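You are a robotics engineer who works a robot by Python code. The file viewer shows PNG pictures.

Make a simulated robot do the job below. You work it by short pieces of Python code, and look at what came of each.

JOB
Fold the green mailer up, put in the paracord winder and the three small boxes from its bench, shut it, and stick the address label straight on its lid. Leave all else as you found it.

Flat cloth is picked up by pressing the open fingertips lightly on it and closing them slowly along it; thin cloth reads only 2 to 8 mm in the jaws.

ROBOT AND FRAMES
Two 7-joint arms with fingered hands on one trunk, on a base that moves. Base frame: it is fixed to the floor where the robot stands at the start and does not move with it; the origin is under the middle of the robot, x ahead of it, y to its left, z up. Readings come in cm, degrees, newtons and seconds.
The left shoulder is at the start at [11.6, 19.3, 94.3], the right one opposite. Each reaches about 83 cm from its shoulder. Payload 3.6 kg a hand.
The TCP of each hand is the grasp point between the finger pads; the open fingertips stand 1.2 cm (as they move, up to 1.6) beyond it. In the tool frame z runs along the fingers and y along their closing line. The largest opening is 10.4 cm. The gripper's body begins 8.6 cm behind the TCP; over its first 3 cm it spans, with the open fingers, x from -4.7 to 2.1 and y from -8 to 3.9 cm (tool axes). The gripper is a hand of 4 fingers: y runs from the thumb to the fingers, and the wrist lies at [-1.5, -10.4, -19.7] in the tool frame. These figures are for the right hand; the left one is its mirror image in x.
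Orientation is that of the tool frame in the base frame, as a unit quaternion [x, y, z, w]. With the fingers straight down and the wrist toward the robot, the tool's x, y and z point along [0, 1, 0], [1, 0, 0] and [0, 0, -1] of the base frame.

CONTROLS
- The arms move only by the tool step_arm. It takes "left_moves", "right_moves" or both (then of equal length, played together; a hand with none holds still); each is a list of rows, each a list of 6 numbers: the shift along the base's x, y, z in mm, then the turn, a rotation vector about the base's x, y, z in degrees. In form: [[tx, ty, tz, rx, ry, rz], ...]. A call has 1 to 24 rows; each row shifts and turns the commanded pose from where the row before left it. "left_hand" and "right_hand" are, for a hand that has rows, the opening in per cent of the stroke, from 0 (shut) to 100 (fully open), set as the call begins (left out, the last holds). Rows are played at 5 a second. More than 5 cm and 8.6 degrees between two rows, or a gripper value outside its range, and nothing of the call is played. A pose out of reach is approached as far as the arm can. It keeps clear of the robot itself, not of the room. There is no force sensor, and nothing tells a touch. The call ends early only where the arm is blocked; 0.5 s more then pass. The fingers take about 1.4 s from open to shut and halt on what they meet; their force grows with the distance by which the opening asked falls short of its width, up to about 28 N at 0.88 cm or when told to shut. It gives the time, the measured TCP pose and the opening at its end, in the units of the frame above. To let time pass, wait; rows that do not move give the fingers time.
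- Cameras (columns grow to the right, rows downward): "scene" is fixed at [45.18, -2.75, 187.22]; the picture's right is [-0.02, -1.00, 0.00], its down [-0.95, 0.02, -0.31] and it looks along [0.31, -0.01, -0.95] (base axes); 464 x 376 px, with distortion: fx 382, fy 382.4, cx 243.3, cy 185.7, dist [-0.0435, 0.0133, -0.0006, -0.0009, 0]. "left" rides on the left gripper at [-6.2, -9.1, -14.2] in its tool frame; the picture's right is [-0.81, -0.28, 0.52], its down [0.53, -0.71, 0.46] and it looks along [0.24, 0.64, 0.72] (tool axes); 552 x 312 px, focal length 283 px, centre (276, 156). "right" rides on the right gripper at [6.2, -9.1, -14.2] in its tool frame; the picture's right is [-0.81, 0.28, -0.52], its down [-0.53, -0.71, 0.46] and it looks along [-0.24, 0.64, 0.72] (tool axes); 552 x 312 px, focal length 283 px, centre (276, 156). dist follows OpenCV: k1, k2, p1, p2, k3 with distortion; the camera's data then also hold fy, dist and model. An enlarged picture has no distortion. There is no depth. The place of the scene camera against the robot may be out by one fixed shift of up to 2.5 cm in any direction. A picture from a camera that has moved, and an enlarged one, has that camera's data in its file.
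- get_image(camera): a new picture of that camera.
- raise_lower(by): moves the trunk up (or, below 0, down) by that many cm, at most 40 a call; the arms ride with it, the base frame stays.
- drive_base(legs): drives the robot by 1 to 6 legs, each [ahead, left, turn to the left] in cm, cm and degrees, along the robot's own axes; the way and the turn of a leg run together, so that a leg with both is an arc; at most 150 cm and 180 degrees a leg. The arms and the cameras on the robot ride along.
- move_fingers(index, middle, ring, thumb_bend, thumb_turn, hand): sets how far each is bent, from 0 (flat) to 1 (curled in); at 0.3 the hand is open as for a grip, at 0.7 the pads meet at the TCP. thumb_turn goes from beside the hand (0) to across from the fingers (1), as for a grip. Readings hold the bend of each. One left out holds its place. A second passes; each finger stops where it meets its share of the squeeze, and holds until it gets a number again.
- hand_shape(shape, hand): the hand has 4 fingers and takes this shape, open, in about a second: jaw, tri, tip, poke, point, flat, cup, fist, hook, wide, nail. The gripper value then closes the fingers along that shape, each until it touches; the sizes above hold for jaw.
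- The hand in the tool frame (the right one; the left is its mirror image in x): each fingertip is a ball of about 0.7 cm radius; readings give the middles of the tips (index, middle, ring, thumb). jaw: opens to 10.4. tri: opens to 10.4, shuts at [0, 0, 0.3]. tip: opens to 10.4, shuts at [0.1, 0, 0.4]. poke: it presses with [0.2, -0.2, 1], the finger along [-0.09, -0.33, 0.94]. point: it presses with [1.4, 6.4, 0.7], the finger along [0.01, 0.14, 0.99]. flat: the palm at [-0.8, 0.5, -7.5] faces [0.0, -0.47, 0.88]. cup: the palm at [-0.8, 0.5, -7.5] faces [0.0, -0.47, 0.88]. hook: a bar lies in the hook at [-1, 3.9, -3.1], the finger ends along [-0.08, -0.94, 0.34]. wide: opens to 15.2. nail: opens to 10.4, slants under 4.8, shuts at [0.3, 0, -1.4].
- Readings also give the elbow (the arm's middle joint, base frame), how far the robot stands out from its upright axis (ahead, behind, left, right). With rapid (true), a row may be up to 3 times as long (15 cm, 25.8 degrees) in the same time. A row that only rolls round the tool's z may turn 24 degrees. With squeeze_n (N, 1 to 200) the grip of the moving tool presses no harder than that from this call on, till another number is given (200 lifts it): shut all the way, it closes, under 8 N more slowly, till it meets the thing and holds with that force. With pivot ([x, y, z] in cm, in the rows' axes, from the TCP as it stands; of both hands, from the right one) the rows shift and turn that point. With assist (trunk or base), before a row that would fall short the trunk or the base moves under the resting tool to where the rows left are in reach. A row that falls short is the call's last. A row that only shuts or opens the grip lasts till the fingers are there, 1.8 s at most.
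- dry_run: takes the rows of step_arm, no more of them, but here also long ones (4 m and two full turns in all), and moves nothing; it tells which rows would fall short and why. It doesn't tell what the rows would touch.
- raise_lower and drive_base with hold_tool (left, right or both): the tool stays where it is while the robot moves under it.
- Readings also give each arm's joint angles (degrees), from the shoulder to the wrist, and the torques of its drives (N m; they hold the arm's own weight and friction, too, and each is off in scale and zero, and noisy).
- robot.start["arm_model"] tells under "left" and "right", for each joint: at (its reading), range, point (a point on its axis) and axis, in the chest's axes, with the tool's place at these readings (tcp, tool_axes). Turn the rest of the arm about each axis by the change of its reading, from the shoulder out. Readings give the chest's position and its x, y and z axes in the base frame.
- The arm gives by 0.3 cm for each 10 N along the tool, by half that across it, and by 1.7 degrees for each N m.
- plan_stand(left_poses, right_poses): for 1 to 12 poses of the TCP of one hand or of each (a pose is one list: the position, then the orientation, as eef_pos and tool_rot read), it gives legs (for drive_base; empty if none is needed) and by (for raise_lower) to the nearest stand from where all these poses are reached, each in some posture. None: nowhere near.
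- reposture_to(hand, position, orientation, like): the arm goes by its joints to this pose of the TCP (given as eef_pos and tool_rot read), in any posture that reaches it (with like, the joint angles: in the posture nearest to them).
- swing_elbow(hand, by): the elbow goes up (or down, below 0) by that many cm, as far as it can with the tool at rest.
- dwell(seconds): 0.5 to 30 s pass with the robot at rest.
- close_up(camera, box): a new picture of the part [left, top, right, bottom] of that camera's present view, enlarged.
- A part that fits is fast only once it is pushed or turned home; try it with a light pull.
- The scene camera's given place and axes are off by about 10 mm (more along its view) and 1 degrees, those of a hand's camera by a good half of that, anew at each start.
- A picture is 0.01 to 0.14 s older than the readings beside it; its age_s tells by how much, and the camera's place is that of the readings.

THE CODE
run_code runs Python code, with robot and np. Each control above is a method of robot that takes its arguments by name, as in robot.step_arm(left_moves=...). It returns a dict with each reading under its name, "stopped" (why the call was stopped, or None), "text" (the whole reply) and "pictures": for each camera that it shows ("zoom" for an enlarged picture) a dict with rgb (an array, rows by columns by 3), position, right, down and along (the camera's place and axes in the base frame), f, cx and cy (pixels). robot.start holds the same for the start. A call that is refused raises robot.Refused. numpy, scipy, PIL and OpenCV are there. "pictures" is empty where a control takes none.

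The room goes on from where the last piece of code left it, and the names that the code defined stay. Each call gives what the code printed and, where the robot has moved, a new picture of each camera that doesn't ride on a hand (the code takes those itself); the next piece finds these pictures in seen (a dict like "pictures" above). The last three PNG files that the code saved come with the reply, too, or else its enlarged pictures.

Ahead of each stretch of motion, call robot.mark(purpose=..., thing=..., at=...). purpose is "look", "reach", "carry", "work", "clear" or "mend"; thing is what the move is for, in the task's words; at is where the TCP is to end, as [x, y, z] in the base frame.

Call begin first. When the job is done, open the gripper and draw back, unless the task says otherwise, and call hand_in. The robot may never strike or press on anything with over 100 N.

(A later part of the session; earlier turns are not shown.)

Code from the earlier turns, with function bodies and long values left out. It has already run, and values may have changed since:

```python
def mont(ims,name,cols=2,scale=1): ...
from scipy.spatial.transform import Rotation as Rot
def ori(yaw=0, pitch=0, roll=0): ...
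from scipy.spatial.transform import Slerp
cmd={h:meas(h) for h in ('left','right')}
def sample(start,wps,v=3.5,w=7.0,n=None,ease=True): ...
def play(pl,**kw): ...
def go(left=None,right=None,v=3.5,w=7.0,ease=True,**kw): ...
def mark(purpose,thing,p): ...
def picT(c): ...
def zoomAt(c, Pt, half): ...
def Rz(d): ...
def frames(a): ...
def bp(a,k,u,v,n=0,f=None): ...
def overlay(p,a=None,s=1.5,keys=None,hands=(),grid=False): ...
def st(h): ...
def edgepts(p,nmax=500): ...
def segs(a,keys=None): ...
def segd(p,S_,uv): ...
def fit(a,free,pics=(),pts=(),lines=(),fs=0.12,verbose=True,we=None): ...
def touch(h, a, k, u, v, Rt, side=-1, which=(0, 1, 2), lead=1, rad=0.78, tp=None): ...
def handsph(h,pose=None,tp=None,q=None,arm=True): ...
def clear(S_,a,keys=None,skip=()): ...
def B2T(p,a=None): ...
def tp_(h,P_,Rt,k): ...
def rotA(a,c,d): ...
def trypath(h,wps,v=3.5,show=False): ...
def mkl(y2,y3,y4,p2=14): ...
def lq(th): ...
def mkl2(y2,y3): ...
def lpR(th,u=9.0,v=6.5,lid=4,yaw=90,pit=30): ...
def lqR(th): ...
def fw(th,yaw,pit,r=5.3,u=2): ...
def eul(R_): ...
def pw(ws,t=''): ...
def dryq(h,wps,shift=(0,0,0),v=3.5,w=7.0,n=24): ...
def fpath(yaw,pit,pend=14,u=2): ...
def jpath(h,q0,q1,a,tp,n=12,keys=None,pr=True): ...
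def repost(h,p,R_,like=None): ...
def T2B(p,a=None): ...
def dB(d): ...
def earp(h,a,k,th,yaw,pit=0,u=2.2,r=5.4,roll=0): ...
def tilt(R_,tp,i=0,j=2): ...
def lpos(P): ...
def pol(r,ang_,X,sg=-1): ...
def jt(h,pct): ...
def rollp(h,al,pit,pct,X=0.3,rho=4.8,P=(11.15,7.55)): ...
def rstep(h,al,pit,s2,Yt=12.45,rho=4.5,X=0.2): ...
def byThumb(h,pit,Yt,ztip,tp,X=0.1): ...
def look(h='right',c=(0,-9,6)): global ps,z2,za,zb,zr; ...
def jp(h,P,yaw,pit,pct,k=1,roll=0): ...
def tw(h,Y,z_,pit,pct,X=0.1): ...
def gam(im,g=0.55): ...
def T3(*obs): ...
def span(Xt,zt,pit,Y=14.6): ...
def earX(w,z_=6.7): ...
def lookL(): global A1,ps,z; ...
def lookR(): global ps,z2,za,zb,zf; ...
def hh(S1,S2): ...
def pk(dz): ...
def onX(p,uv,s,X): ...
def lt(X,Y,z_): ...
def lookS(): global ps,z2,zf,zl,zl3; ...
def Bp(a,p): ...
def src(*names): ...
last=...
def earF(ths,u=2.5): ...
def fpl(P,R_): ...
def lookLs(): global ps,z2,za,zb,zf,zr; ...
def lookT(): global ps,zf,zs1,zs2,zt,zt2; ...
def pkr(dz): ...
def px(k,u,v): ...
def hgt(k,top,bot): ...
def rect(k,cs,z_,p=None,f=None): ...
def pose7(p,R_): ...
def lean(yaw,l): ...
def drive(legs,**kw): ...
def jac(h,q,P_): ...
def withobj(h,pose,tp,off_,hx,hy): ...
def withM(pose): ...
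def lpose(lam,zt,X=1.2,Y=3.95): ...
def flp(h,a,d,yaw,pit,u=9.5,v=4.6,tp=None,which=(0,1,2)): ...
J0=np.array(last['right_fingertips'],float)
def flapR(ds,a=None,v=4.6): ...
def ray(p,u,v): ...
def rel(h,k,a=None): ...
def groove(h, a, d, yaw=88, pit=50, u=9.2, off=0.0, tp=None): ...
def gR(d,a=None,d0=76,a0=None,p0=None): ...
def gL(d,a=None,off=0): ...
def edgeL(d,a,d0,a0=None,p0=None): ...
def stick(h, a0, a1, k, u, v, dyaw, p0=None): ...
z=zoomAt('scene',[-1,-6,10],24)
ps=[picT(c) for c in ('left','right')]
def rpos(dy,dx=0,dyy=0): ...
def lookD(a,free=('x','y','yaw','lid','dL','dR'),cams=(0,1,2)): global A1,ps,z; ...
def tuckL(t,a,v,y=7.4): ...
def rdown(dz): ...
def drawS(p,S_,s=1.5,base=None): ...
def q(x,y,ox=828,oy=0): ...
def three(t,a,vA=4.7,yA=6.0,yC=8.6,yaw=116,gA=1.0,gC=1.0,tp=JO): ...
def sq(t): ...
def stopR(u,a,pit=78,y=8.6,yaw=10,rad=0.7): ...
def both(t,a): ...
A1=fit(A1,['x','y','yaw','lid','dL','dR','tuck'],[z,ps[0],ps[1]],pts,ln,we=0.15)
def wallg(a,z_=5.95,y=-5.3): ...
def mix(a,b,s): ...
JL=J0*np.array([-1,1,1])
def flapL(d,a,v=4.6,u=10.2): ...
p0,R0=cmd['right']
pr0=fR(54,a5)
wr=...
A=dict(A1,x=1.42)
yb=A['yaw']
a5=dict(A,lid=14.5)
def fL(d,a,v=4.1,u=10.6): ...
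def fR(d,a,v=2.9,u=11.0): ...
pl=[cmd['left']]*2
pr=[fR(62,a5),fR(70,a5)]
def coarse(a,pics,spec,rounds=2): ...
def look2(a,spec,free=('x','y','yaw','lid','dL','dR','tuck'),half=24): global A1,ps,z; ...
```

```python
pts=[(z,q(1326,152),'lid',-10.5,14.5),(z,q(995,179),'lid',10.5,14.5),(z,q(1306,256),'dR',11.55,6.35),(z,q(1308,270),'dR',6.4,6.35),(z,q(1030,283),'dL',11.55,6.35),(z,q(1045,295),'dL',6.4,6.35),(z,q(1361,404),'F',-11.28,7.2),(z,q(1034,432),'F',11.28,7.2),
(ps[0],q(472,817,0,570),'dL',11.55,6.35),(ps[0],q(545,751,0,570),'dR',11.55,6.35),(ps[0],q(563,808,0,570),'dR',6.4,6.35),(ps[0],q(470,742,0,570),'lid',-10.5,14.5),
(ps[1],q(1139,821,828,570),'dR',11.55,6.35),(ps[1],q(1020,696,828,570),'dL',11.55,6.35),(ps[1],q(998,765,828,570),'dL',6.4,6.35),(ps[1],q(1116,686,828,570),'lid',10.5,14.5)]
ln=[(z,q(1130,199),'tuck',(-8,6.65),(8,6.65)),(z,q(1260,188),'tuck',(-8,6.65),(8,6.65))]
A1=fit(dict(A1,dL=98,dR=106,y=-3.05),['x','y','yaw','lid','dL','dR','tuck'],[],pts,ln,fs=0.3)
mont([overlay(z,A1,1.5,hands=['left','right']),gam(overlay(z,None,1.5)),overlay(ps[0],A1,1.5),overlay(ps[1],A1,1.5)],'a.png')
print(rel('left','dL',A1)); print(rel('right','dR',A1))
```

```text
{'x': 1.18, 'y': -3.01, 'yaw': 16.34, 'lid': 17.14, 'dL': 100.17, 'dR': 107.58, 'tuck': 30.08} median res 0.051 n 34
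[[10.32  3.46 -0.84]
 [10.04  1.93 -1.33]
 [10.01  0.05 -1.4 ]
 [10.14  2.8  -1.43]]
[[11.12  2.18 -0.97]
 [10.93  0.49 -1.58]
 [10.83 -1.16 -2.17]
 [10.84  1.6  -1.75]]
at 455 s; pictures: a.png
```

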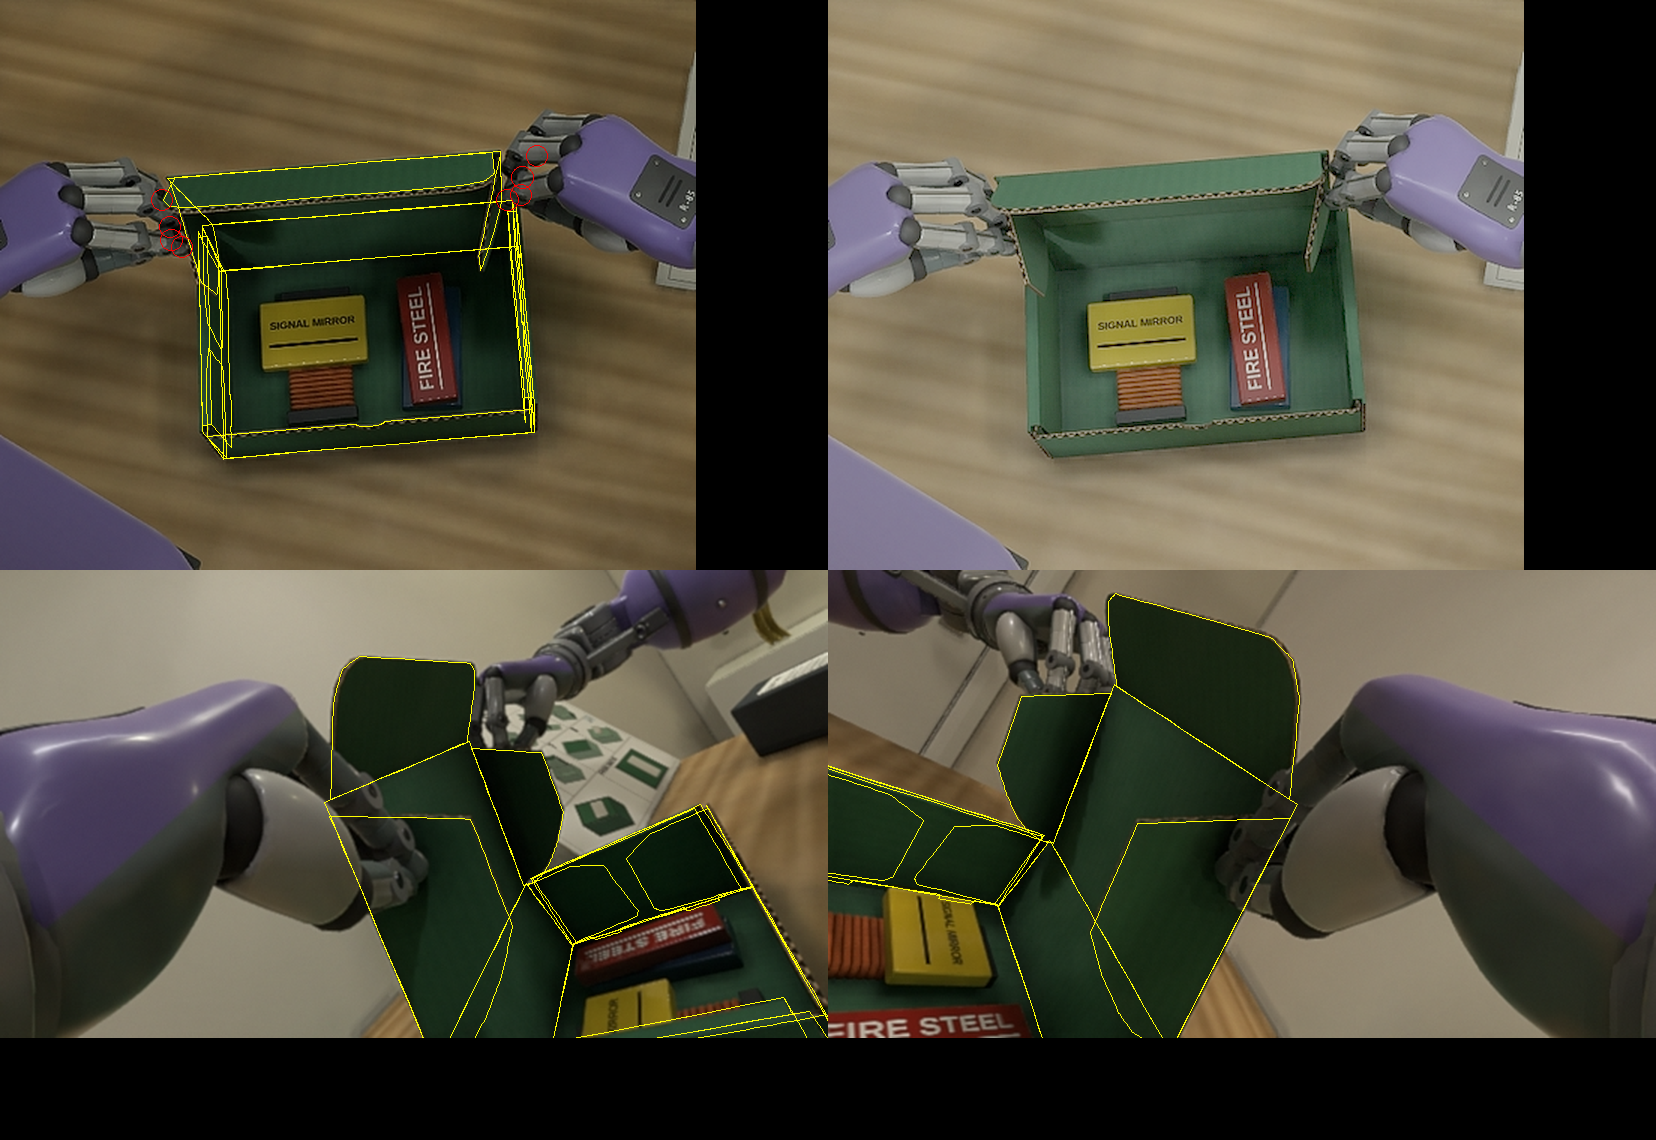

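```python
A=dict(A1); yb=A['yaw']
def dragto(h,a0,c,du=0,dv=0,p0=None):
    k='dL' if h=='left' else 'dR'; p,R_=p0 or cmd[h]; tp=np.array(last[h+'_fingertips'])[0]; t=p+R_@tp
    f0=frames(a0)['lid']; f1=frames(dict(a0,lid=c))['lid']; l=(t-f0[0])@np.array(f0[1:]).T+[0,du,dv]
    return f1[0]+l@np.array(f1[1:])-R_@tp,R_
st_=((19,-0.15,0.05),(22.5,-0.3,0.15),(26,-0.45,0.2),(30,-0.55,0.25),(34,-0.65,0.3),(38,-0.7,0.3),(41,-0.7,0.3))
pl=[dragto('left',A,*s_) for s_ in st_]; pr=[dragto('right',A,*s_) for s_ in st_]
mark('work','mailer lid (lower it with the flaps inside)',pr[-1][0])
r=play({'left':pl,'right':pr})
look2(dict(A,lid=38),{'lid':(8,1)},('x','y','yaw','lid'))
print(rel('left','dL',A1)); print(rel('right','dR',A1))
```

```text
left t 456.8 at [-2.31  7.85 12.77] err [ 0.15  0.04 -0.21] rot err [-0.   0.3 -0.2] w 0.0 q [35.0, 33.3, -10.2, 114.0, 95.9, -41.3, -53.9]
right t 456.8 at [  4.45 -13.98  14.13] err [0.03 0.07 0.17] rot err [-0.2  0.2 -0.2] w 0.0 q [71.3, 49.6, -43.6, 80.7, 141.0, -54.8, -83.0]
{'x': 1.2, 'y': -2.84, 'yaw': 16.52, 'lid': 50.47} median res 0.147 n 883
[[10.26  2.13 -0.46]
 [ 9.19  1.13 -0.99]
 [ 8.15 -0.44 -1.12]
 [ 9.76  1.8  -1.07]]
[[10.9   0.82 -0.48]
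 [ 9.88 -0.5  -1.24]
 [ 9.04 -1.88 -1.93]
 [10.46  0.48 -1.46]]
at 457 s; pictures: scene, a.png
```

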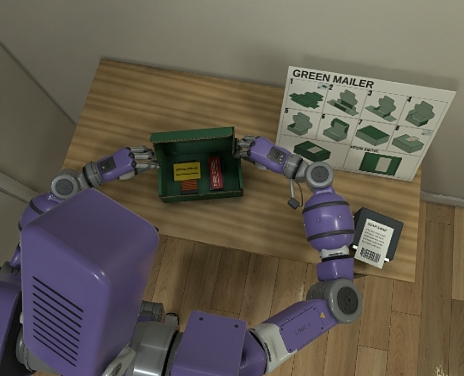

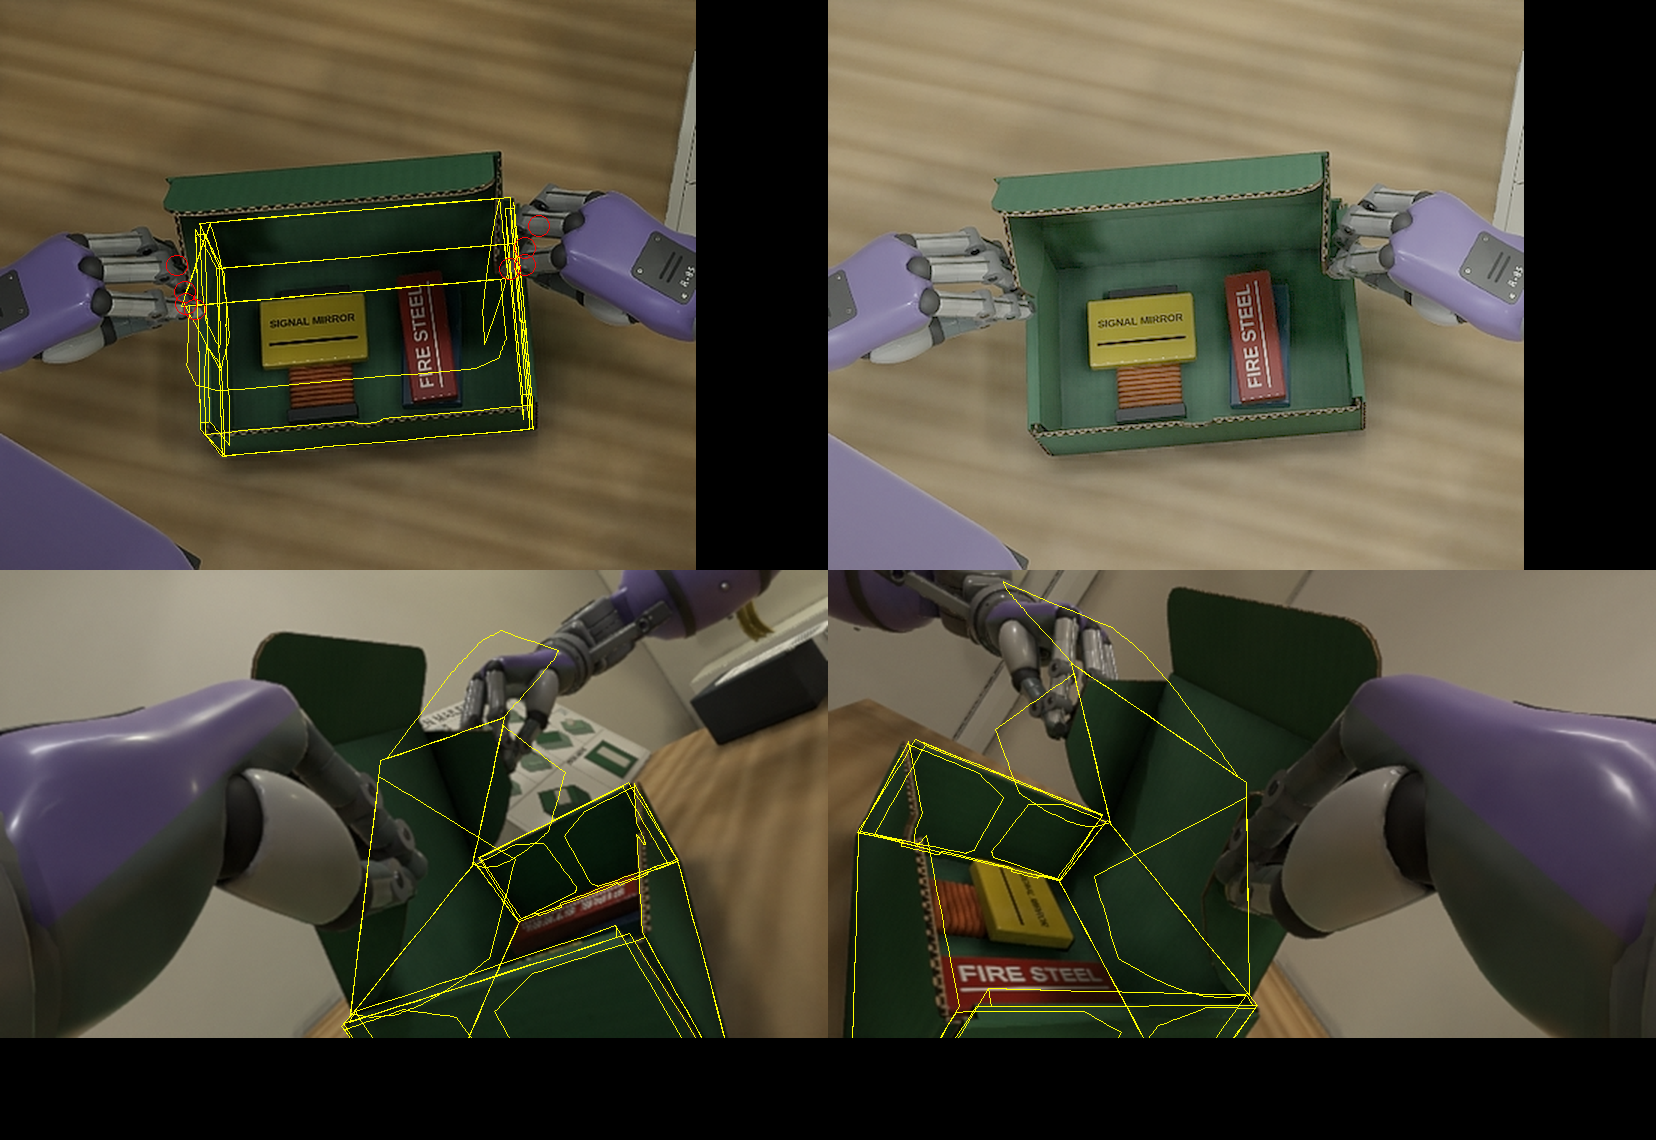

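```python
z6=zoomAt('scene',B2T([2,10,15]),7); z7=zoomAt('scene',B2T([2,-10,15]),7)
pts=[(z,q(1326,154),'lid',-10.5,14.5),(z,q(995,179),'lid',10.5,14.5),(z,q(1361,402),'F',-11.28,7.2),(z,q(1034,430),'F',11.28,7.2),
(ps[0],q(503,719,0,570),'dR',11.55,6.35),(ps[1],q(1093,679,828,570),'dL',11.55,6.35),(ps[1],q(1066,752,828,570),'dL',6.4,6.35),(ps[1],q(1171,674,828,570),'lid',10.5,14.5),(z,q(1324,272),'dR',6.4,6.35),(z,q(1031,296),'dL',6.4,6.35)]
ln=[(z,q(1130,201),'tuck',(-8,6.65),(8,6.65)),(z,q(1260,189),'tuck',(-8,6.65),(8,6.65))]
A1=fit(dict(A,dL=90,dR=92),['x','y','yaw','lid','dL','dR','tuck'],[],pts,ln,fs=0.3)
mont([overlay(z,A1,1.5,hands=['left','right']),overlay(ps[1],A1,1.5),gam(overlay(z6,A1,1.5,keys=['dL'],hands=['left'])),gam(overlay(z7,A1,1.5,keys=['dR'],hands=['right']))],'a.png')
print(rel('left','dL',A1)); print(rel('right','dR',A1)); st('left'); st('right')
```

```text
{'x': 1.41, 'y': -2.89, 'yaw': 16.3, 'lid': 19.03, 'dL': 91.81, 'dR': 97.18, 'tuck': 27.91} median res 0.069 n 22
[[ 7.67  7.42 -0.41]
 [ 7.23  6.08 -1.08]
 [ 7.13  4.23 -1.43]
 [ 7.36  6.95 -1.06]]
[[ 8.85  6.54 -0.93]
 [ 8.52  5.01 -1.87]
 [ 8.38  3.49 -2.75]
 [ 8.49  6.17 -1.92]]
left bend [0.7, 0.71, 0.71, 0.72, 1.0] tips [[-0.61, 0.39, 0.36], [0.92, 0.13, 0.21], [2.77, 0.49, 0.07], [0.07, -0.07, 0.11]] tq [6.31, 7.03, 5.86, 6.68, 0.78, 0.47, -0.02] 
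 tipsT [[-2.54, 7.07, 12.84], [-1.41, 8.14, 12.73], [0.21, 9.04, 13.09], [-2.23, 7.85, 12.65]]
right bend [0.7, 0.71, 0.71, 0.71, 1.0] tips [[0.73, 0.44, 0.38], [-1.09, 0.36, 0.26], [-2.83, 0.42, 0.02], [-0.11, -0.24, 0.09]] tq [9.92, 6.92, 8.49, 3.75, 0.96, 0.01, 0.08] 
 tipsT [[3.92, -13.21, 14.18], [5.62, -13.88, 14.2], [7.25, -14.51, 14.41], [4.53, -14.11, 13.9]]
at 457 s; pictures: a.png
```

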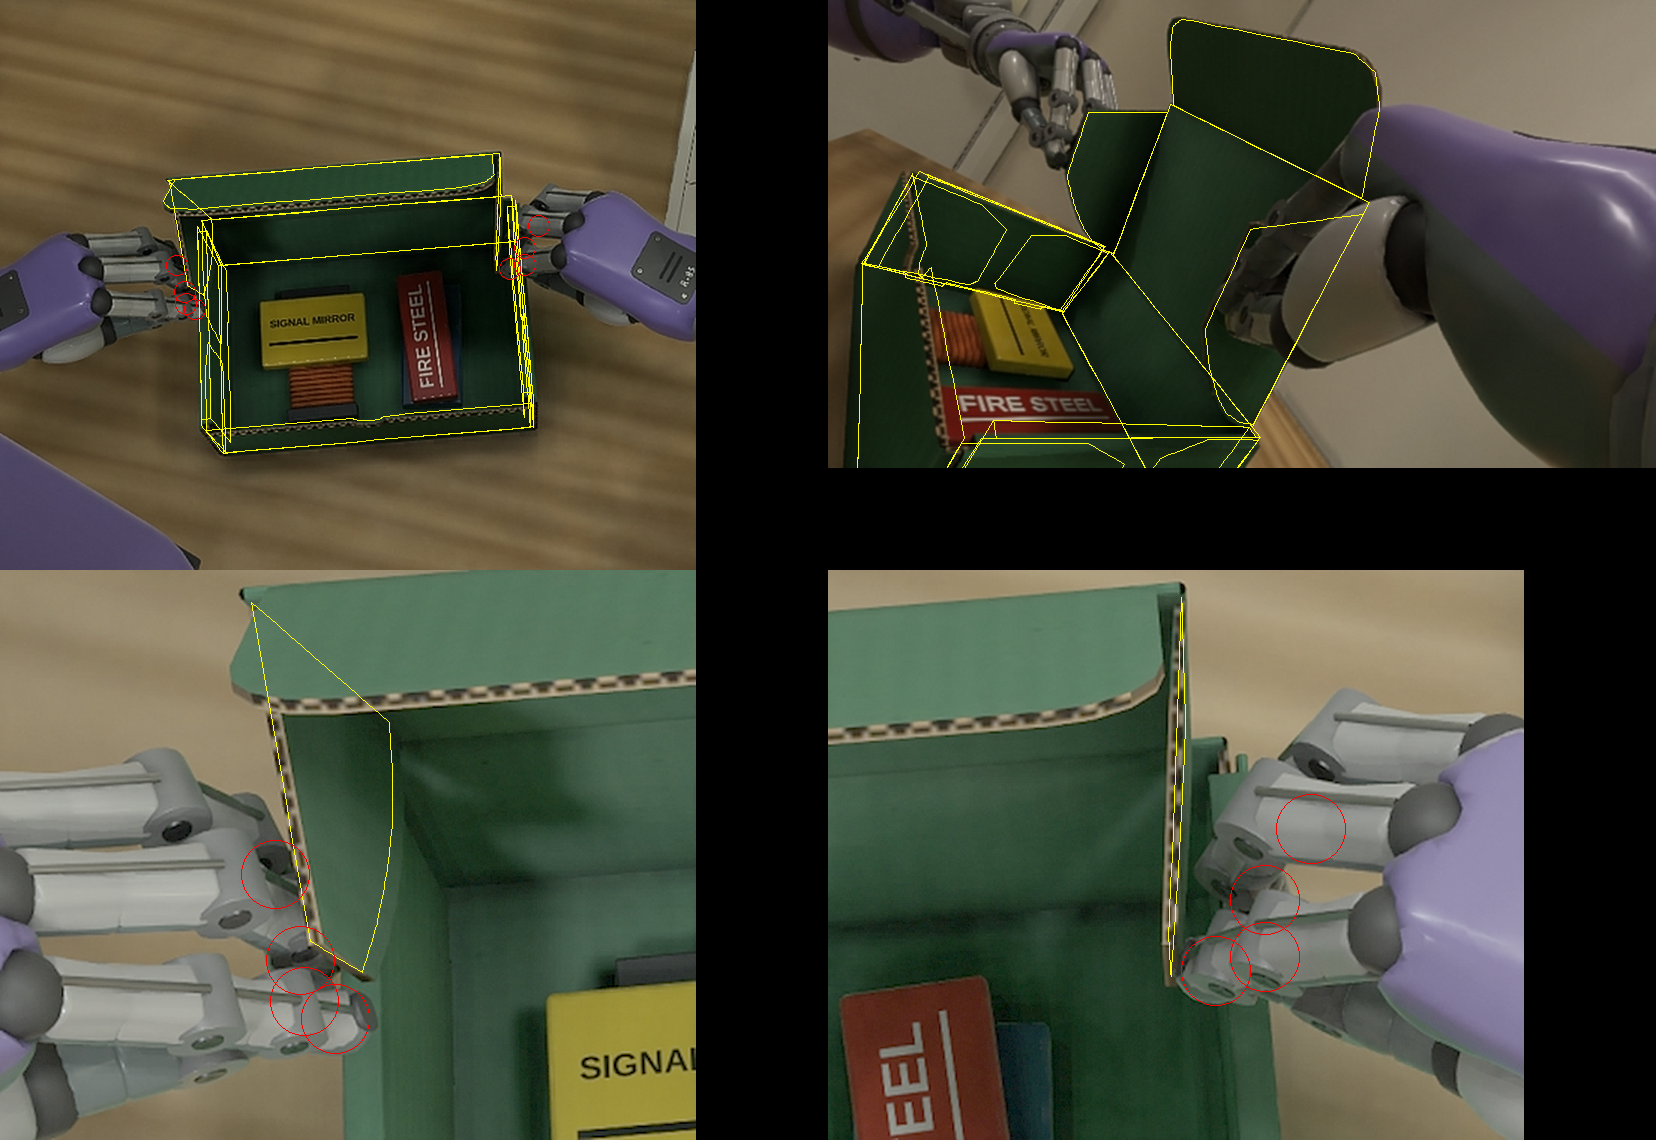

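```python
A=dict(A1,lid=18); yb=A['yaw']
JC=jt('left',52)
def corner(a,vT=2.5,yA=8.0,gA=0.9,uT=11.0,d=99,aim=(-0.25,-0.9,-0.35),tp=JC,gT=1.05):
    b=dict(a,dL=d); f=frames(b); PA=bp(b,'tuck',yA,vT,-gA,f); D=np.linalg.norm(tp[0]-tp[3])
    vs=np.linspace(1.5,5.5,401); Q=np.array([bp(b,'dL',uT,v,-gT,f) for v in vs]); i=np.abs(np.linalg.norm(Q-PA,axis=1)-D).argmin(); PC=Q[i]
    e=(PA-PC)/np.linalg.norm(PA-PC); fw=Rz(a['yaw'])@np.array(aim); zz=fw-e*(fw@e); zz/=np.linalg.norm(zz)
    et=(tp[0]-tp[3])/D; zt=np.array([0,0,1.])-et*et[2]; zt/=np.linalg.norm(zt)
    R_=np.c_[np.cross(e,zz),e,zz]@np.c_[np.cross(et,zt),et,zt].T
    return PC-R_@tp[3],R_,vs[i],np.linalg.norm(PA-PC)-D
for ax in (-0.45,-0.25,0,0.25):
  for c in (18,40,66):
    a=dict(A,lid=c,tuck=30); p,R_,v,e=corner(a,aim=(ax,-0.9,-0.3),uT=11.3); S_=handsph('left',(p,R_),tp=JC,arm=False); b=dict(a,dL=99)
    print(ax,c,round(v,1),round(e,1),T2B(p).round(1),'wr',(p+R_@np.array([1.5,-10.4,-19.7])).round(0),clear(S_,b,skip=('f0','thumb'))[:2],clear([s_ for s_ in S_ if s_[2]=='f0'][:-1],b)[:1],clear([s_ for s_ in S_ if s_[2]=='thumb'][:-1],b)[:2])
```

```text
-0.45 18 2.4 0.0 [ 3.8  9.8 20.7] wr [ 4. 30. 18.] [(0.8, 'tuck', 'f1'), (1.2, 'lid', 'f1')] [(0.9, 'tuck', 'f0')] [(1.2, 'dL', 'thumb'), (1.9, 'lid', 'thumb')]
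-0.45 40 2.4 0.0 [-0.9  9.7 18.1] wr [ 2. 28. 19.] [(0.7, 'tuck', 'f1'), (1.1, 'lid', 'f1')] [(0.9, 'tuck', 'f0')] [(1.2, 'dL', 'thumb'), (1.8, 'lid', 'thumb')]
-0.45 66 2.4 0.0 [-4.8  9.7 13.1] wr [-1. 26. 19.] [(0.6, 'tuck', 'f1'), (1.0, 'lid', 'f1')] [(1.0, 'tuck', 'f0')] [(1.1, 'dL', 'thumb'), (1.7, 'lid', 'thumb')]
-0.25 18 2.4 0.0 [ 3.8  9.8 20.8] wr [ 1. 30. 19.] [(1.0, 'tuck', 'f1'), (1.3, 'lid', 'f1')] [(0.8, 'tuck', 'f0')] [(1.3, 'dL', 'thumb'), (2.1, 'lid', 'thumb')]
-0.25 40 2.4 0.0 [-1.   9.8 18.1] wr [-1. 29. 19.] [(0.9, 'tuck', 'f1'), (1.2, 'lid', 'f1')] [(0.8, 'tuck', 'f0')] [(1.3, 'dL', 'thumb'), (2.0, 'lid', 'thumb')]
-0.25 66 2.4 0.0 [-4.8  9.8 13.1] wr [-4. 27. 18.] [(0.8, 'tuck', 'f1'), (1.1, 'lid', 'f1')] [(0.9, 'tuck', 'f0')] [(1.2, 'dL', 'thumb'), (1.9, 'lid', 'thumb')]
0 18 2.4 0.0 [ 3.7  9.9 20.8] wr [-4. 29. 20.] [(1.2, 'tuck', 'f1'), (1.5, 'lid', 'f1')] [(0.6, 'tuck', 'f0')] [(1.3, 'dL', 'thumb'), (2.3, 'lid', 'thumb')]
0 40 2.4 0.0 [-1.   9.9 18.2] wr [-6. 28. 18.] [(1.1, 'tuck', 'f1'), (1.4, 'lid', 'f1')] [(0.7, 'tuck', 'f0')] [(1.3, 'dL', 'thumb'), (2.2, 'lid', 'thumb')]
0 66 2.4 0.0 [-4.9  9.8 13.1] wr [-8. 27. 15.] [(1.0, 'tuck', 'f1'), (1.3, 'lid', 'f1')] [(0.8, 'tuck', 'f0')] [(1.3, 'dL', 'thumb'), (2.1, 'lid', 'thumb')]
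0.25 18 2.4 0.0 [ 3.6 10.  20.8] wr [-9. 27. 20.] [(1.3, 'tuck', 'f1'), (1.7, 'lid', 'f1')] [(0.4, 'tuck', 'f0')] [(1.3, 'dL', 'thumb'), (2.5, 'lid', 'thumb')]
0.25 40 2.4 0.0 [-1.1  9.9 18.2] wr [-11.  27.  17.] [(1.3, 'tuck', 'f1'), (1.6, 'lid', 'f1')] [(0.5, 'tuck', 'f0')] [(1.3, 'dL', 'thumb'), (2.4, 'lid', 'thumb')]
0.25 66 2.4 0.0 [-4.9  9.9 13.1] wr [-11.  27.  13.] [(1.2, 'tuck', 'f1'), (1.5, 'lid', 'f1')] [(0.6, 'tuck', 'f0')] [(1.3, 'dL', 'thumb'), (2.3, 'lid', 'thumb')]
at 457 s; pictures: none, as the robot has not moved
```

```python
JC=jt('left',58)
a6=dict(A,lid=16.5,tuck=29)
AIM=(-0.1,-0.9,-0.3)
Pf,Rf,vTh,e=corner(a6,vT=2.7,gA=1.3,uT=11.2,aim=AIM,tp=JC); print(vTh,e)
def thumbat(d,gap=0): 
    b=dict(a6,dL=d); return bp(b,'dL',11.2,vTh,-1.05-gap)-Rf@JC[3],Rf
p0,R0=cmd['left']; Rm=Slerp([0,1],Rot.from_matrix([R0,Rf]))
w1=[(p0+dB([0.4,2.2,0.3]),R0,1.6),(p0+dB([1.8,5.3,2.2]),Rm(0.25).as_matrix(),2.5)]
w2=[(thumbat(42,1.0)[0]+dB([-1.0,2.2,-0.5]),Rm(0.75).as_matrix(),2.2),thumbat(42,0.8)+(1.5,)]
w3=[thumbat(d)+(0.7,) for d in (50,62,74,86,99)]
w4=[corner(dict(a6,lid=c,tuck=t),vT=v,uT=11.2,aim=AIM,tp=JC)[:2] for c,t,v in ((20,32,2.6),(30,36,2.3),(45,36,2.1),(66,36,2.1))]
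print(dryq('left',w1+w2+w3+w4)); Q=trypath('left',w1+w2+w3+w4)
n1=len(sample(cmd['left'],w1,ease=False))
for i,x in enumerate(sample(cmd['left'],w1+w2,ease=False)):
    fr=np.clip((i-n1+1)/4,0,1); print(i,T2B(x[0]).round(1),clear(handsph('left',x,tp=JL*(1-fr)+JC*fr,arm=False),dict(a6,dL=50))[:2])
for x,d in zip(w3,(50,62,74,86,99)): print(d,clear(handsph('left',x[:2],tp=JC,arm=False),dict(a6,dL=d))[:3])
```

```text
2.87 0.00038927845675029715
every row is in reach
left n 21 maxerr 0.0 at 2 maxstep [5. 3. 4. 5. 8. 6. 8.] min [ 33.  18.  -9.  84.  97. -80. -93.] max [ 56.  35.  -1. 114. 122. -42. -52.] end [ 42.  18.  -5.  91. 120. -80. -93.]
0 [-0.5 12.8 13.2] [(-0.7, 'dL', 'f2'), (4.4, 'lid', 'f2')]
1 [ 0.  14.3 13.7] [(-0.7, 'dL', 'f1'), (5.1, 'lid', 'f2')]
2 [ 0.8 16.1 14.8] [(0.6, 'dL', 'f0'), (5.9, 'lid', 'f2')]
3 [ 1.9 16.4 16.2] [(0.1, 'dL', 'f0'), (5.1, 'lid', 'f2')]
4 [ 3.1 15.9 17.8] [(0.8, 'dL', 'f0'), (3.6, 'lid', 'f1')]
5 [ 4.2 15.5 19.3] [(2.0, 'dL', 'f0'), (2.5, 'lid', 'f0')]
6 [ 5.4 15.  20.8] [(2.9, 'dL', 'thumb'), (2.9, 'lid', 'f0')]
7 [ 5.9 13.9 21.2] [(2.3, 'dL', 'thumb'), (2.7, 'tuck', 'f0')]
8 [ 6.4 12.6 21.5] [(1.5, 'dL', 'thumb'), (2.7, 'lid', 'thumb')]
50 [(0.3, 'dL', 'thumb'), (1.9, 'tuck', 'f0'), (2.3, 'lid', 'thumb')]
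62 [(0.3, 'dL', 'thumb'), (1.4, 'tuck', 'f0'), (2.3, 'lid', 'thumb')]
74 [(0.3, 'dL', 'thumb'), (1.0, 'tuck', 'f0'), (2.1, 'lid', 'f1')]
86 [(0.3, 'dL', 'thumb'), (0.8, 'tuck', 'f0'), (1.9, 'lid', 'f1')]
99 [(0.3, 'dL', 'thumb'), (0.6, 'tuck', 'f0'), (1.8, 'lid', 'f1')]
at 457 s; pictures: scene
```

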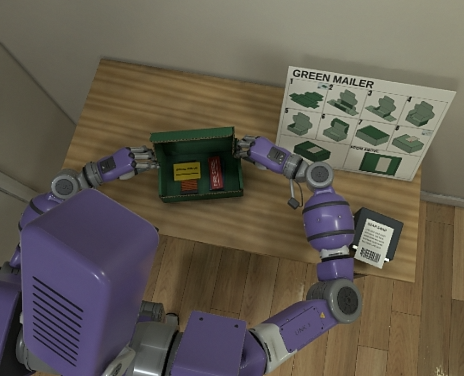

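```python
w1=[(p0+dB([0.4,2.4,0.3]),R0,1.6),(p0+dB([1.8,6.0,2.2]),Rm(0.25).as_matrix(),2.5)]
pl=[cmd['left']]*2+sample(cmd['left'],w1,ease=False)
pr=sample(cmd['right'],[fR(95,dict(A,lid=18),v=4.6,u=9.8),fR(88,a6,v=3.5,u=10.6)],n=len(pl),ease=False)
mark('mend','left corner of the mailer lid',w2[-1][0])
r=play({'left':pl,'right':pr})
r=go(left=w2,left_hand=58)
look2(dict(a6,dL=50,dR=88),{'dL':(12,2)},('x','y','yaw','lid','dL'))
print(rel('left','dL',A1)[3],rel('left','tuck',A1)[0]); print(rel('right','dR',A1)); st('left')
```

```text
left t 458.6 at [-2.28 14.04 15.12] err [ 0.13 -0.03 -0.06] rot err [ 0.2  0.  -0.2] w 0.0 q [35.1, 35.6, -0.3, 106.8, 112.9, -52.8, -60.8]
right t 458.6 at [  7.56 -14.07  16.87] err [0.05 0.03 0.  ] rot err [-0.2  0.3 -0.3] w 0.0 q [78.5, 45.7, -44.3, 73.3, 138.6, -58.7, -79.7]
left t 460.5 at [ 4.1  10.94 21.52] err [ 0.12 -0.08  0.04] rot err [-0.2  0.2 -0.2] w 5.92 q [56.4, 26.1, -6.5, 83.8, 123.3, -63.7, -56.7]
{'x': 1.27, 'y': -2.89, 'yaw': 16.39, 'lid': 13.45, 'dL': 54.52} median res 0.133 n 702
[11.1   2.61 -2.02] [10.66  1.89 -2.85]
[[10.25  4.11 -1.08]
 [10.21  2.63 -2.14]
 [10.21  1.27 -3.25]
 [10.07  3.78 -2.01]]
left bend [0.47, 0.47, 0.47, 0.48, 1.0] tips [[-0.6, 3.69, 0.39], [1.03, 3.81, 0.37], [2.77, 3.72, 0.1], [-0.02, -3.83, 0.34]] tq [10.02, 5.79, 5.49, 6.58, 0.83, 0.2, -0.06] 
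 tipsT [[5.0, 9.32, 24.79], [6.54, 9.73, 24.4], [8.06, 10.46, 23.89], [2.68, 11.77, 18.05]]
at 460 s; pictures: scene, a.png
```

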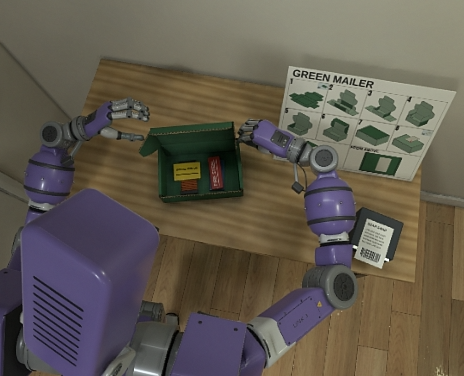

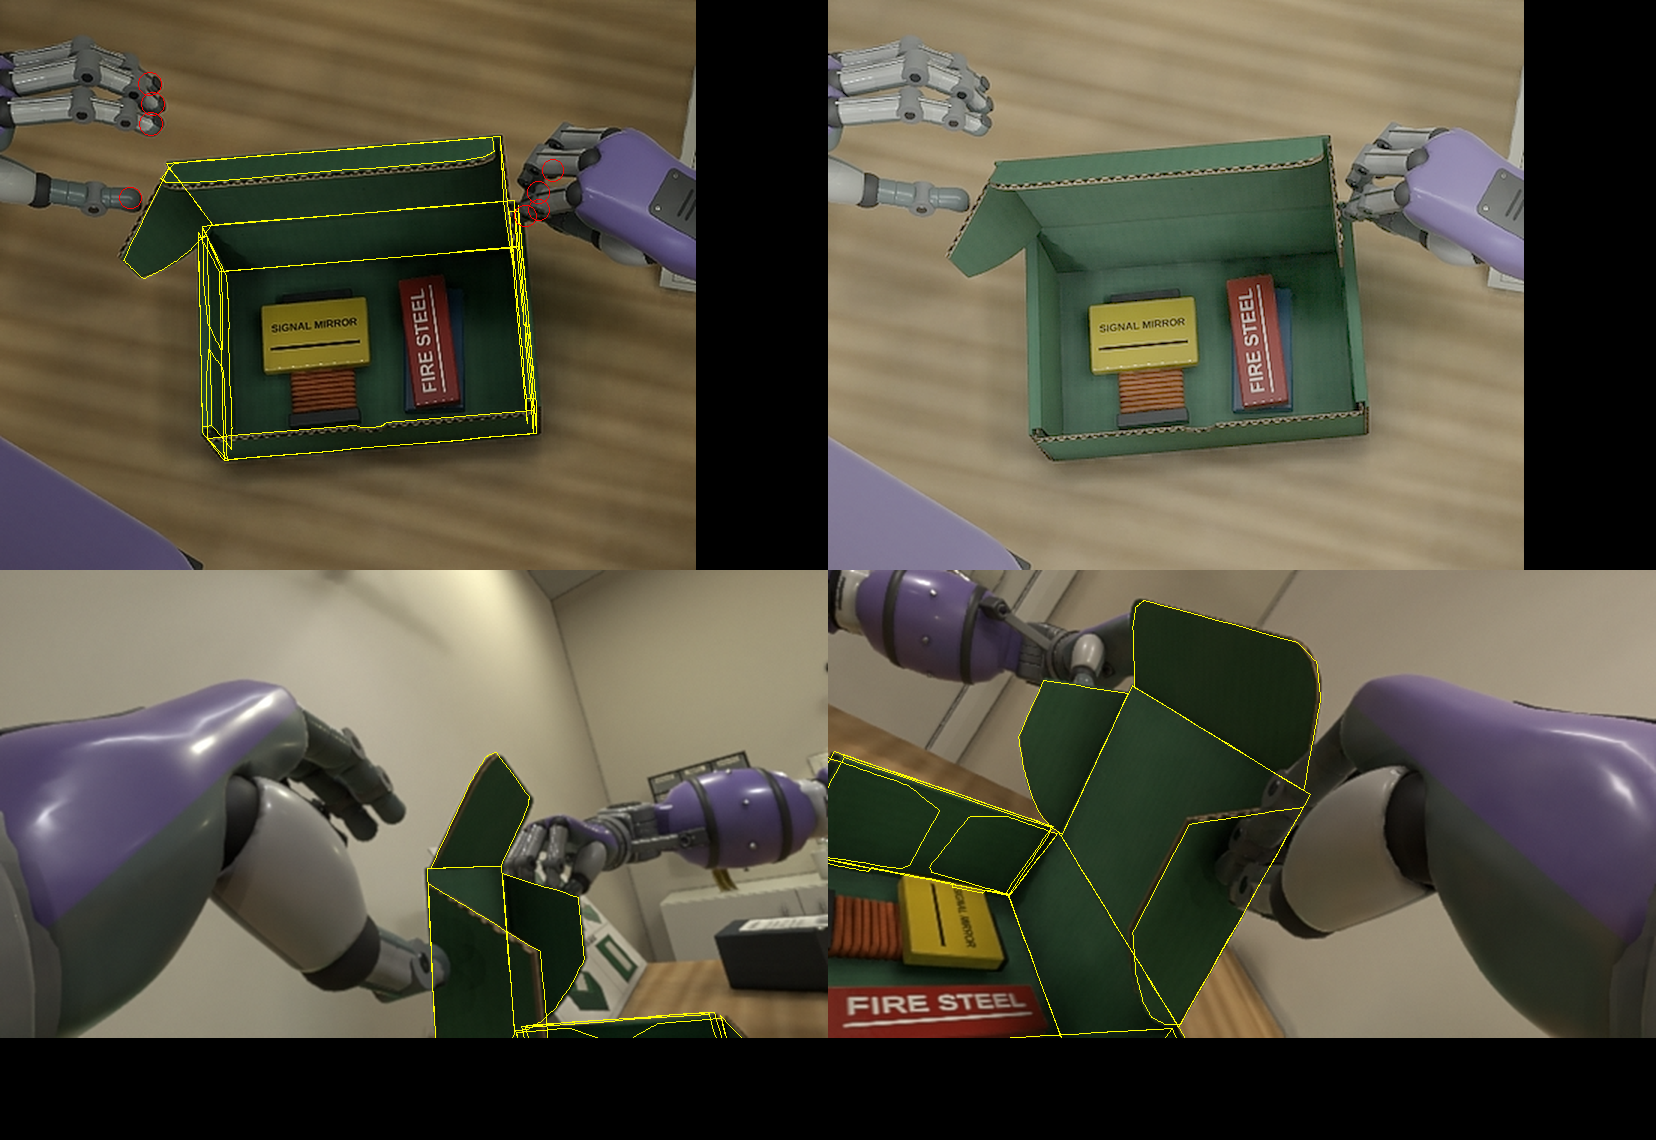

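```python
A=dict(A1); yb=A['yaw']; JC=np.array(last['left_fingertips']); a6=dict(A,lid=14.5,tuck=29.5)
Pf,Rf,vTh,e=corner(a6,vT=2.7,gA=1.15,uT=11.2,aim=AIM,tp=JC); print(vTh,e)
pl=[thumbat(d) for d in (52,62,72,82,92,101)]
pr=[fR(d,a6,v=3.5,u=10.6) for d in (88,90,93,97,101,104)]
for c,t,v in ((16,30,2.65),(19,32,2.5),(22,34,2.35),(25,35,2.25),(28,36,2.15),(31,36,2.1),(33,36,2.05)):
    a=dict(A,lid=c,tuck=t); pl.append(corner(a,vT=v,uT=11.2,aim=AIM,tp=JC,d=101,gA=0.85)[:2]); pr.append(fR(104,a,v=3.4,u=10.6))
mark('work','mailer lid (lower it with the flaps inside)',pl[-1][0])
r=play({'left':pl,'right':pr})
look2(dict(A,lid=30,dL=100,dR=103,tuck=34),{'lid':(12,1),'tuck':(10,2)},('x','y','yaw','lid','tuck'))
print(rel('left','dL',A1)[3],rel('left','tuck',A1)[0]); print(rel('right','dR',A1)); st('left')
```

```text
3.21 -1.292048862211459e-05
left t 463.5 at [-1.85  6.06 18.25] err [ 0.14 -0.1  -0.04] rot err [0.2 0.4 0. ] w 6.03 q [42.3, 22.3, -6.3, 97.9, 122.5, -57.2, -61.1]
right t 463.5 at [  4.53 -13.83  14.69] err [-0.1   0.05 -0.17] rot err [-0.2  0.2 -0.4] w 0.0 q [71.9, 49.8, -43.4, 81.4, 140.4, -54.6, -81.6]
{'x': 0.71, 'y': -3.55, 'yaw': 20.44, 'lid': 29.86, 'tuck': 59.1} median res 0.088 n 640
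[10.22  4.07 -1.2 ] [ 8.14  0.8  -1.37]
[[10.22  4.46 -0.69]
 [ 9.78  2.87 -1.46]
 [ 9.42  1.37 -2.31]
 [ 9.97  4.01 -1.56]]
left bend [0.46, 0.47, 0.47, 0.48, 0.99] tips [[-0.56, 3.92, 0.42], [1.03, 3.81, 0.37], [2.77, 3.72, 0.1], [-0.02, -3.83, 0.34]] tq [7.14, 4.69, 3.09, 6.35, 0.5, 0.0, -0.02] 
 tipsT [[-0.91, 4.53, 21.8], [0.51, 5.02, 21.26], [2.04, 5.75, 20.77], [-3.17, 6.72, 14.7]]
at 463 s; pictures: scene, a.png
```

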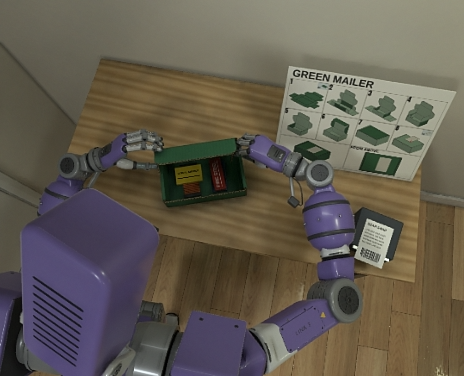

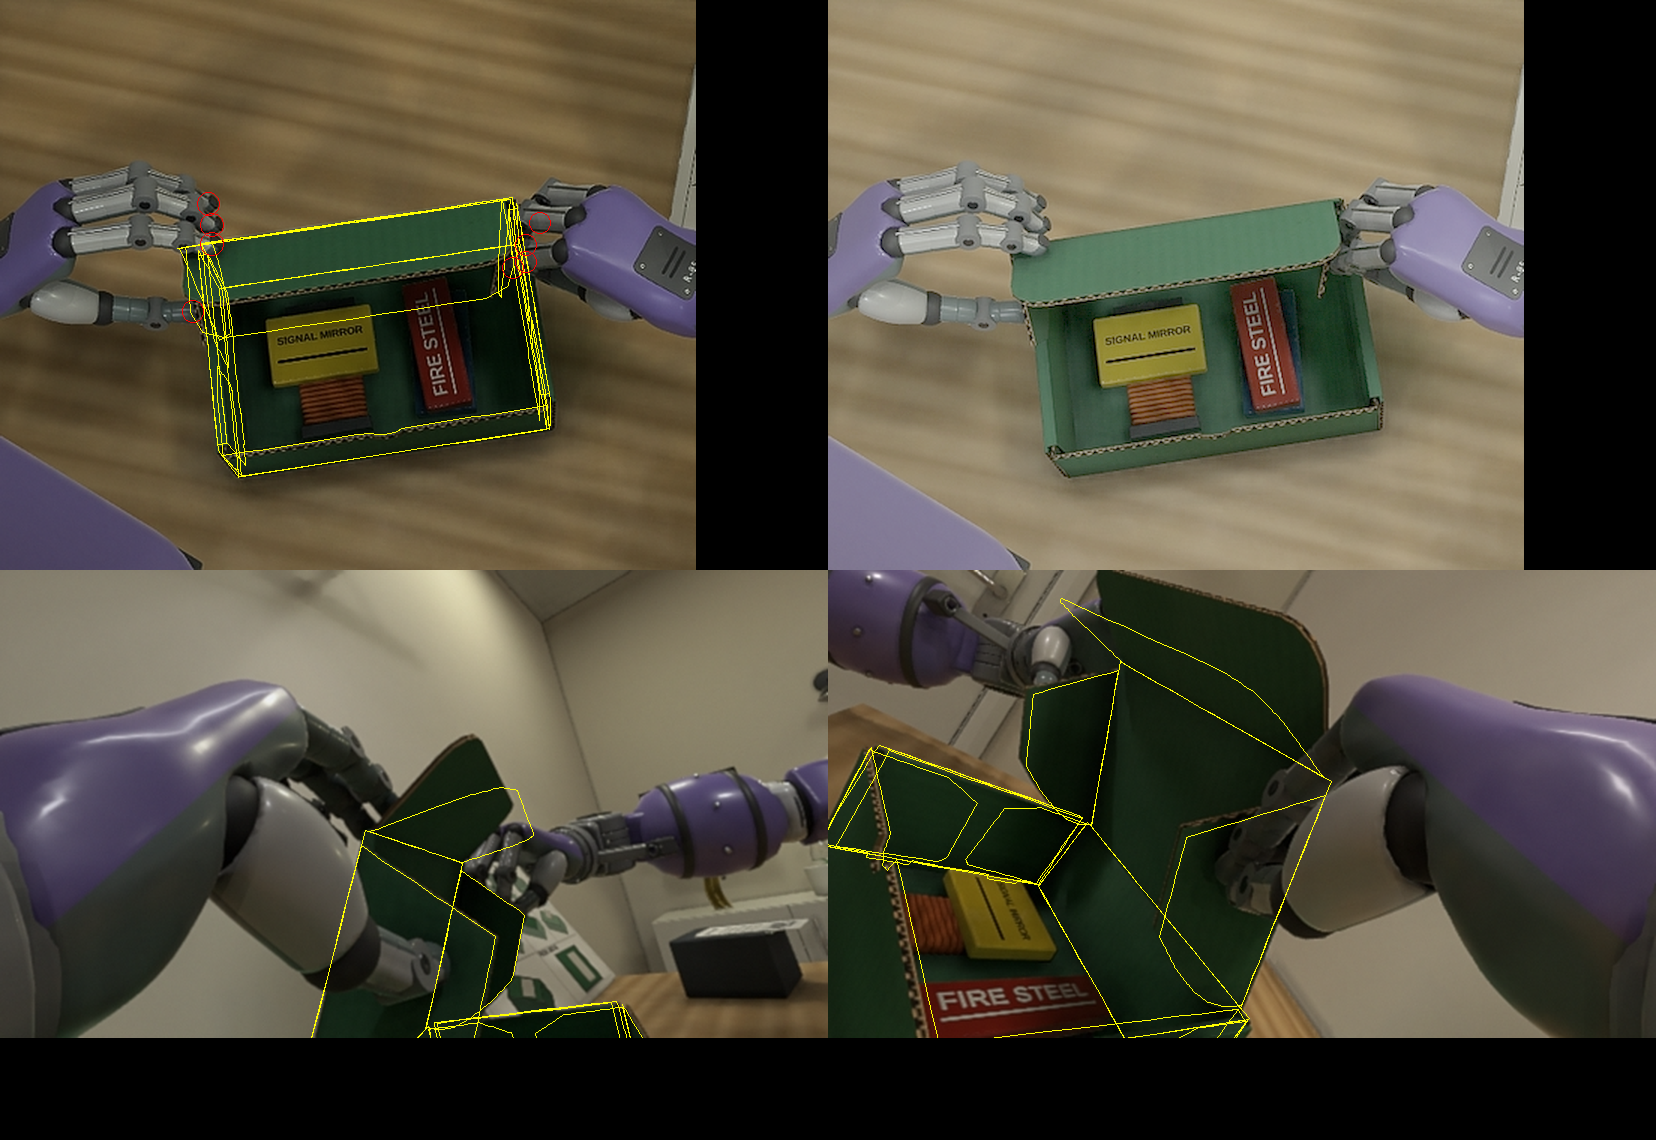

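```python
pts=[(z,q(1340,200),'lid',-10.5,14.5),(z,q(1379,402),'F',-11.28,7.2),(z,q(1052,457),'F',11.28,7.2),(z,q(1321,295),'dR',11.55,6.35),(z,q(1033,344),'dL',11.55,6.35),
(ps[0],q(523,915,0,570),'dR',11.55,6.35),(ps[0],q(461,862,0,570),'lid',-10.5,14.5),(ps[0],q(366,831,0,570),'lid',10.5,14.5),(ps[1],q(1178,827,828,570),'dR',11.55,6.35),(ps[1],q(1026,692,828,570),'dL',11.55,6.35),(ps[1],q(1020,759,828,570),'dL',6.4,6.35),(ps[1],q(1120,661,828,570),'lid',10.5,14.5)]
ln=[(z,q(1130,291),'tuck',(-8,6.65),(8,6.65)),(z,q(1270,270),'tuck',(-8,6.65),(8,6.65)),(ps[0],q(490,765,0,570),'tuck',(-8,6.65),(8,6.65))]
A1=fit(dict(A1,tuck=34),['x','y','yaw','lid','dL','dR','tuck'],[],pts,ln,fs=0.3)
mont([overlay(z,A1,1.5,hands=['left','right']),gam(overlay(z,None,1.5)),overlay(ps[0],A1,1.5),overlay(ps[1],A1,1.5)],'a.png')
print(rel('left','dL',A1)[3],rel('left','tuck',A1)[:2]); print(rel('right','dR',A1))
```

```text
{'x': 0.75, 'y': -3.61, 'yaw': 20.65, 'lid': 29.95, 'dL': 90.55, 'dR': 109.01, 'tuck': 31.12} median res 0.05 n 27
[10.21  4.17 -0.58] [[ 8.2   1.33 -0.86]
 [ 8.16 -0.22 -1.24]]
[[10.25  4.42 -1.1 ]
 [ 9.81  2.76 -1.71]
 [ 9.45  1.18 -2.4 ]
 [10.    3.88 -1.92]]
at 463 s; pictures: a.png
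```

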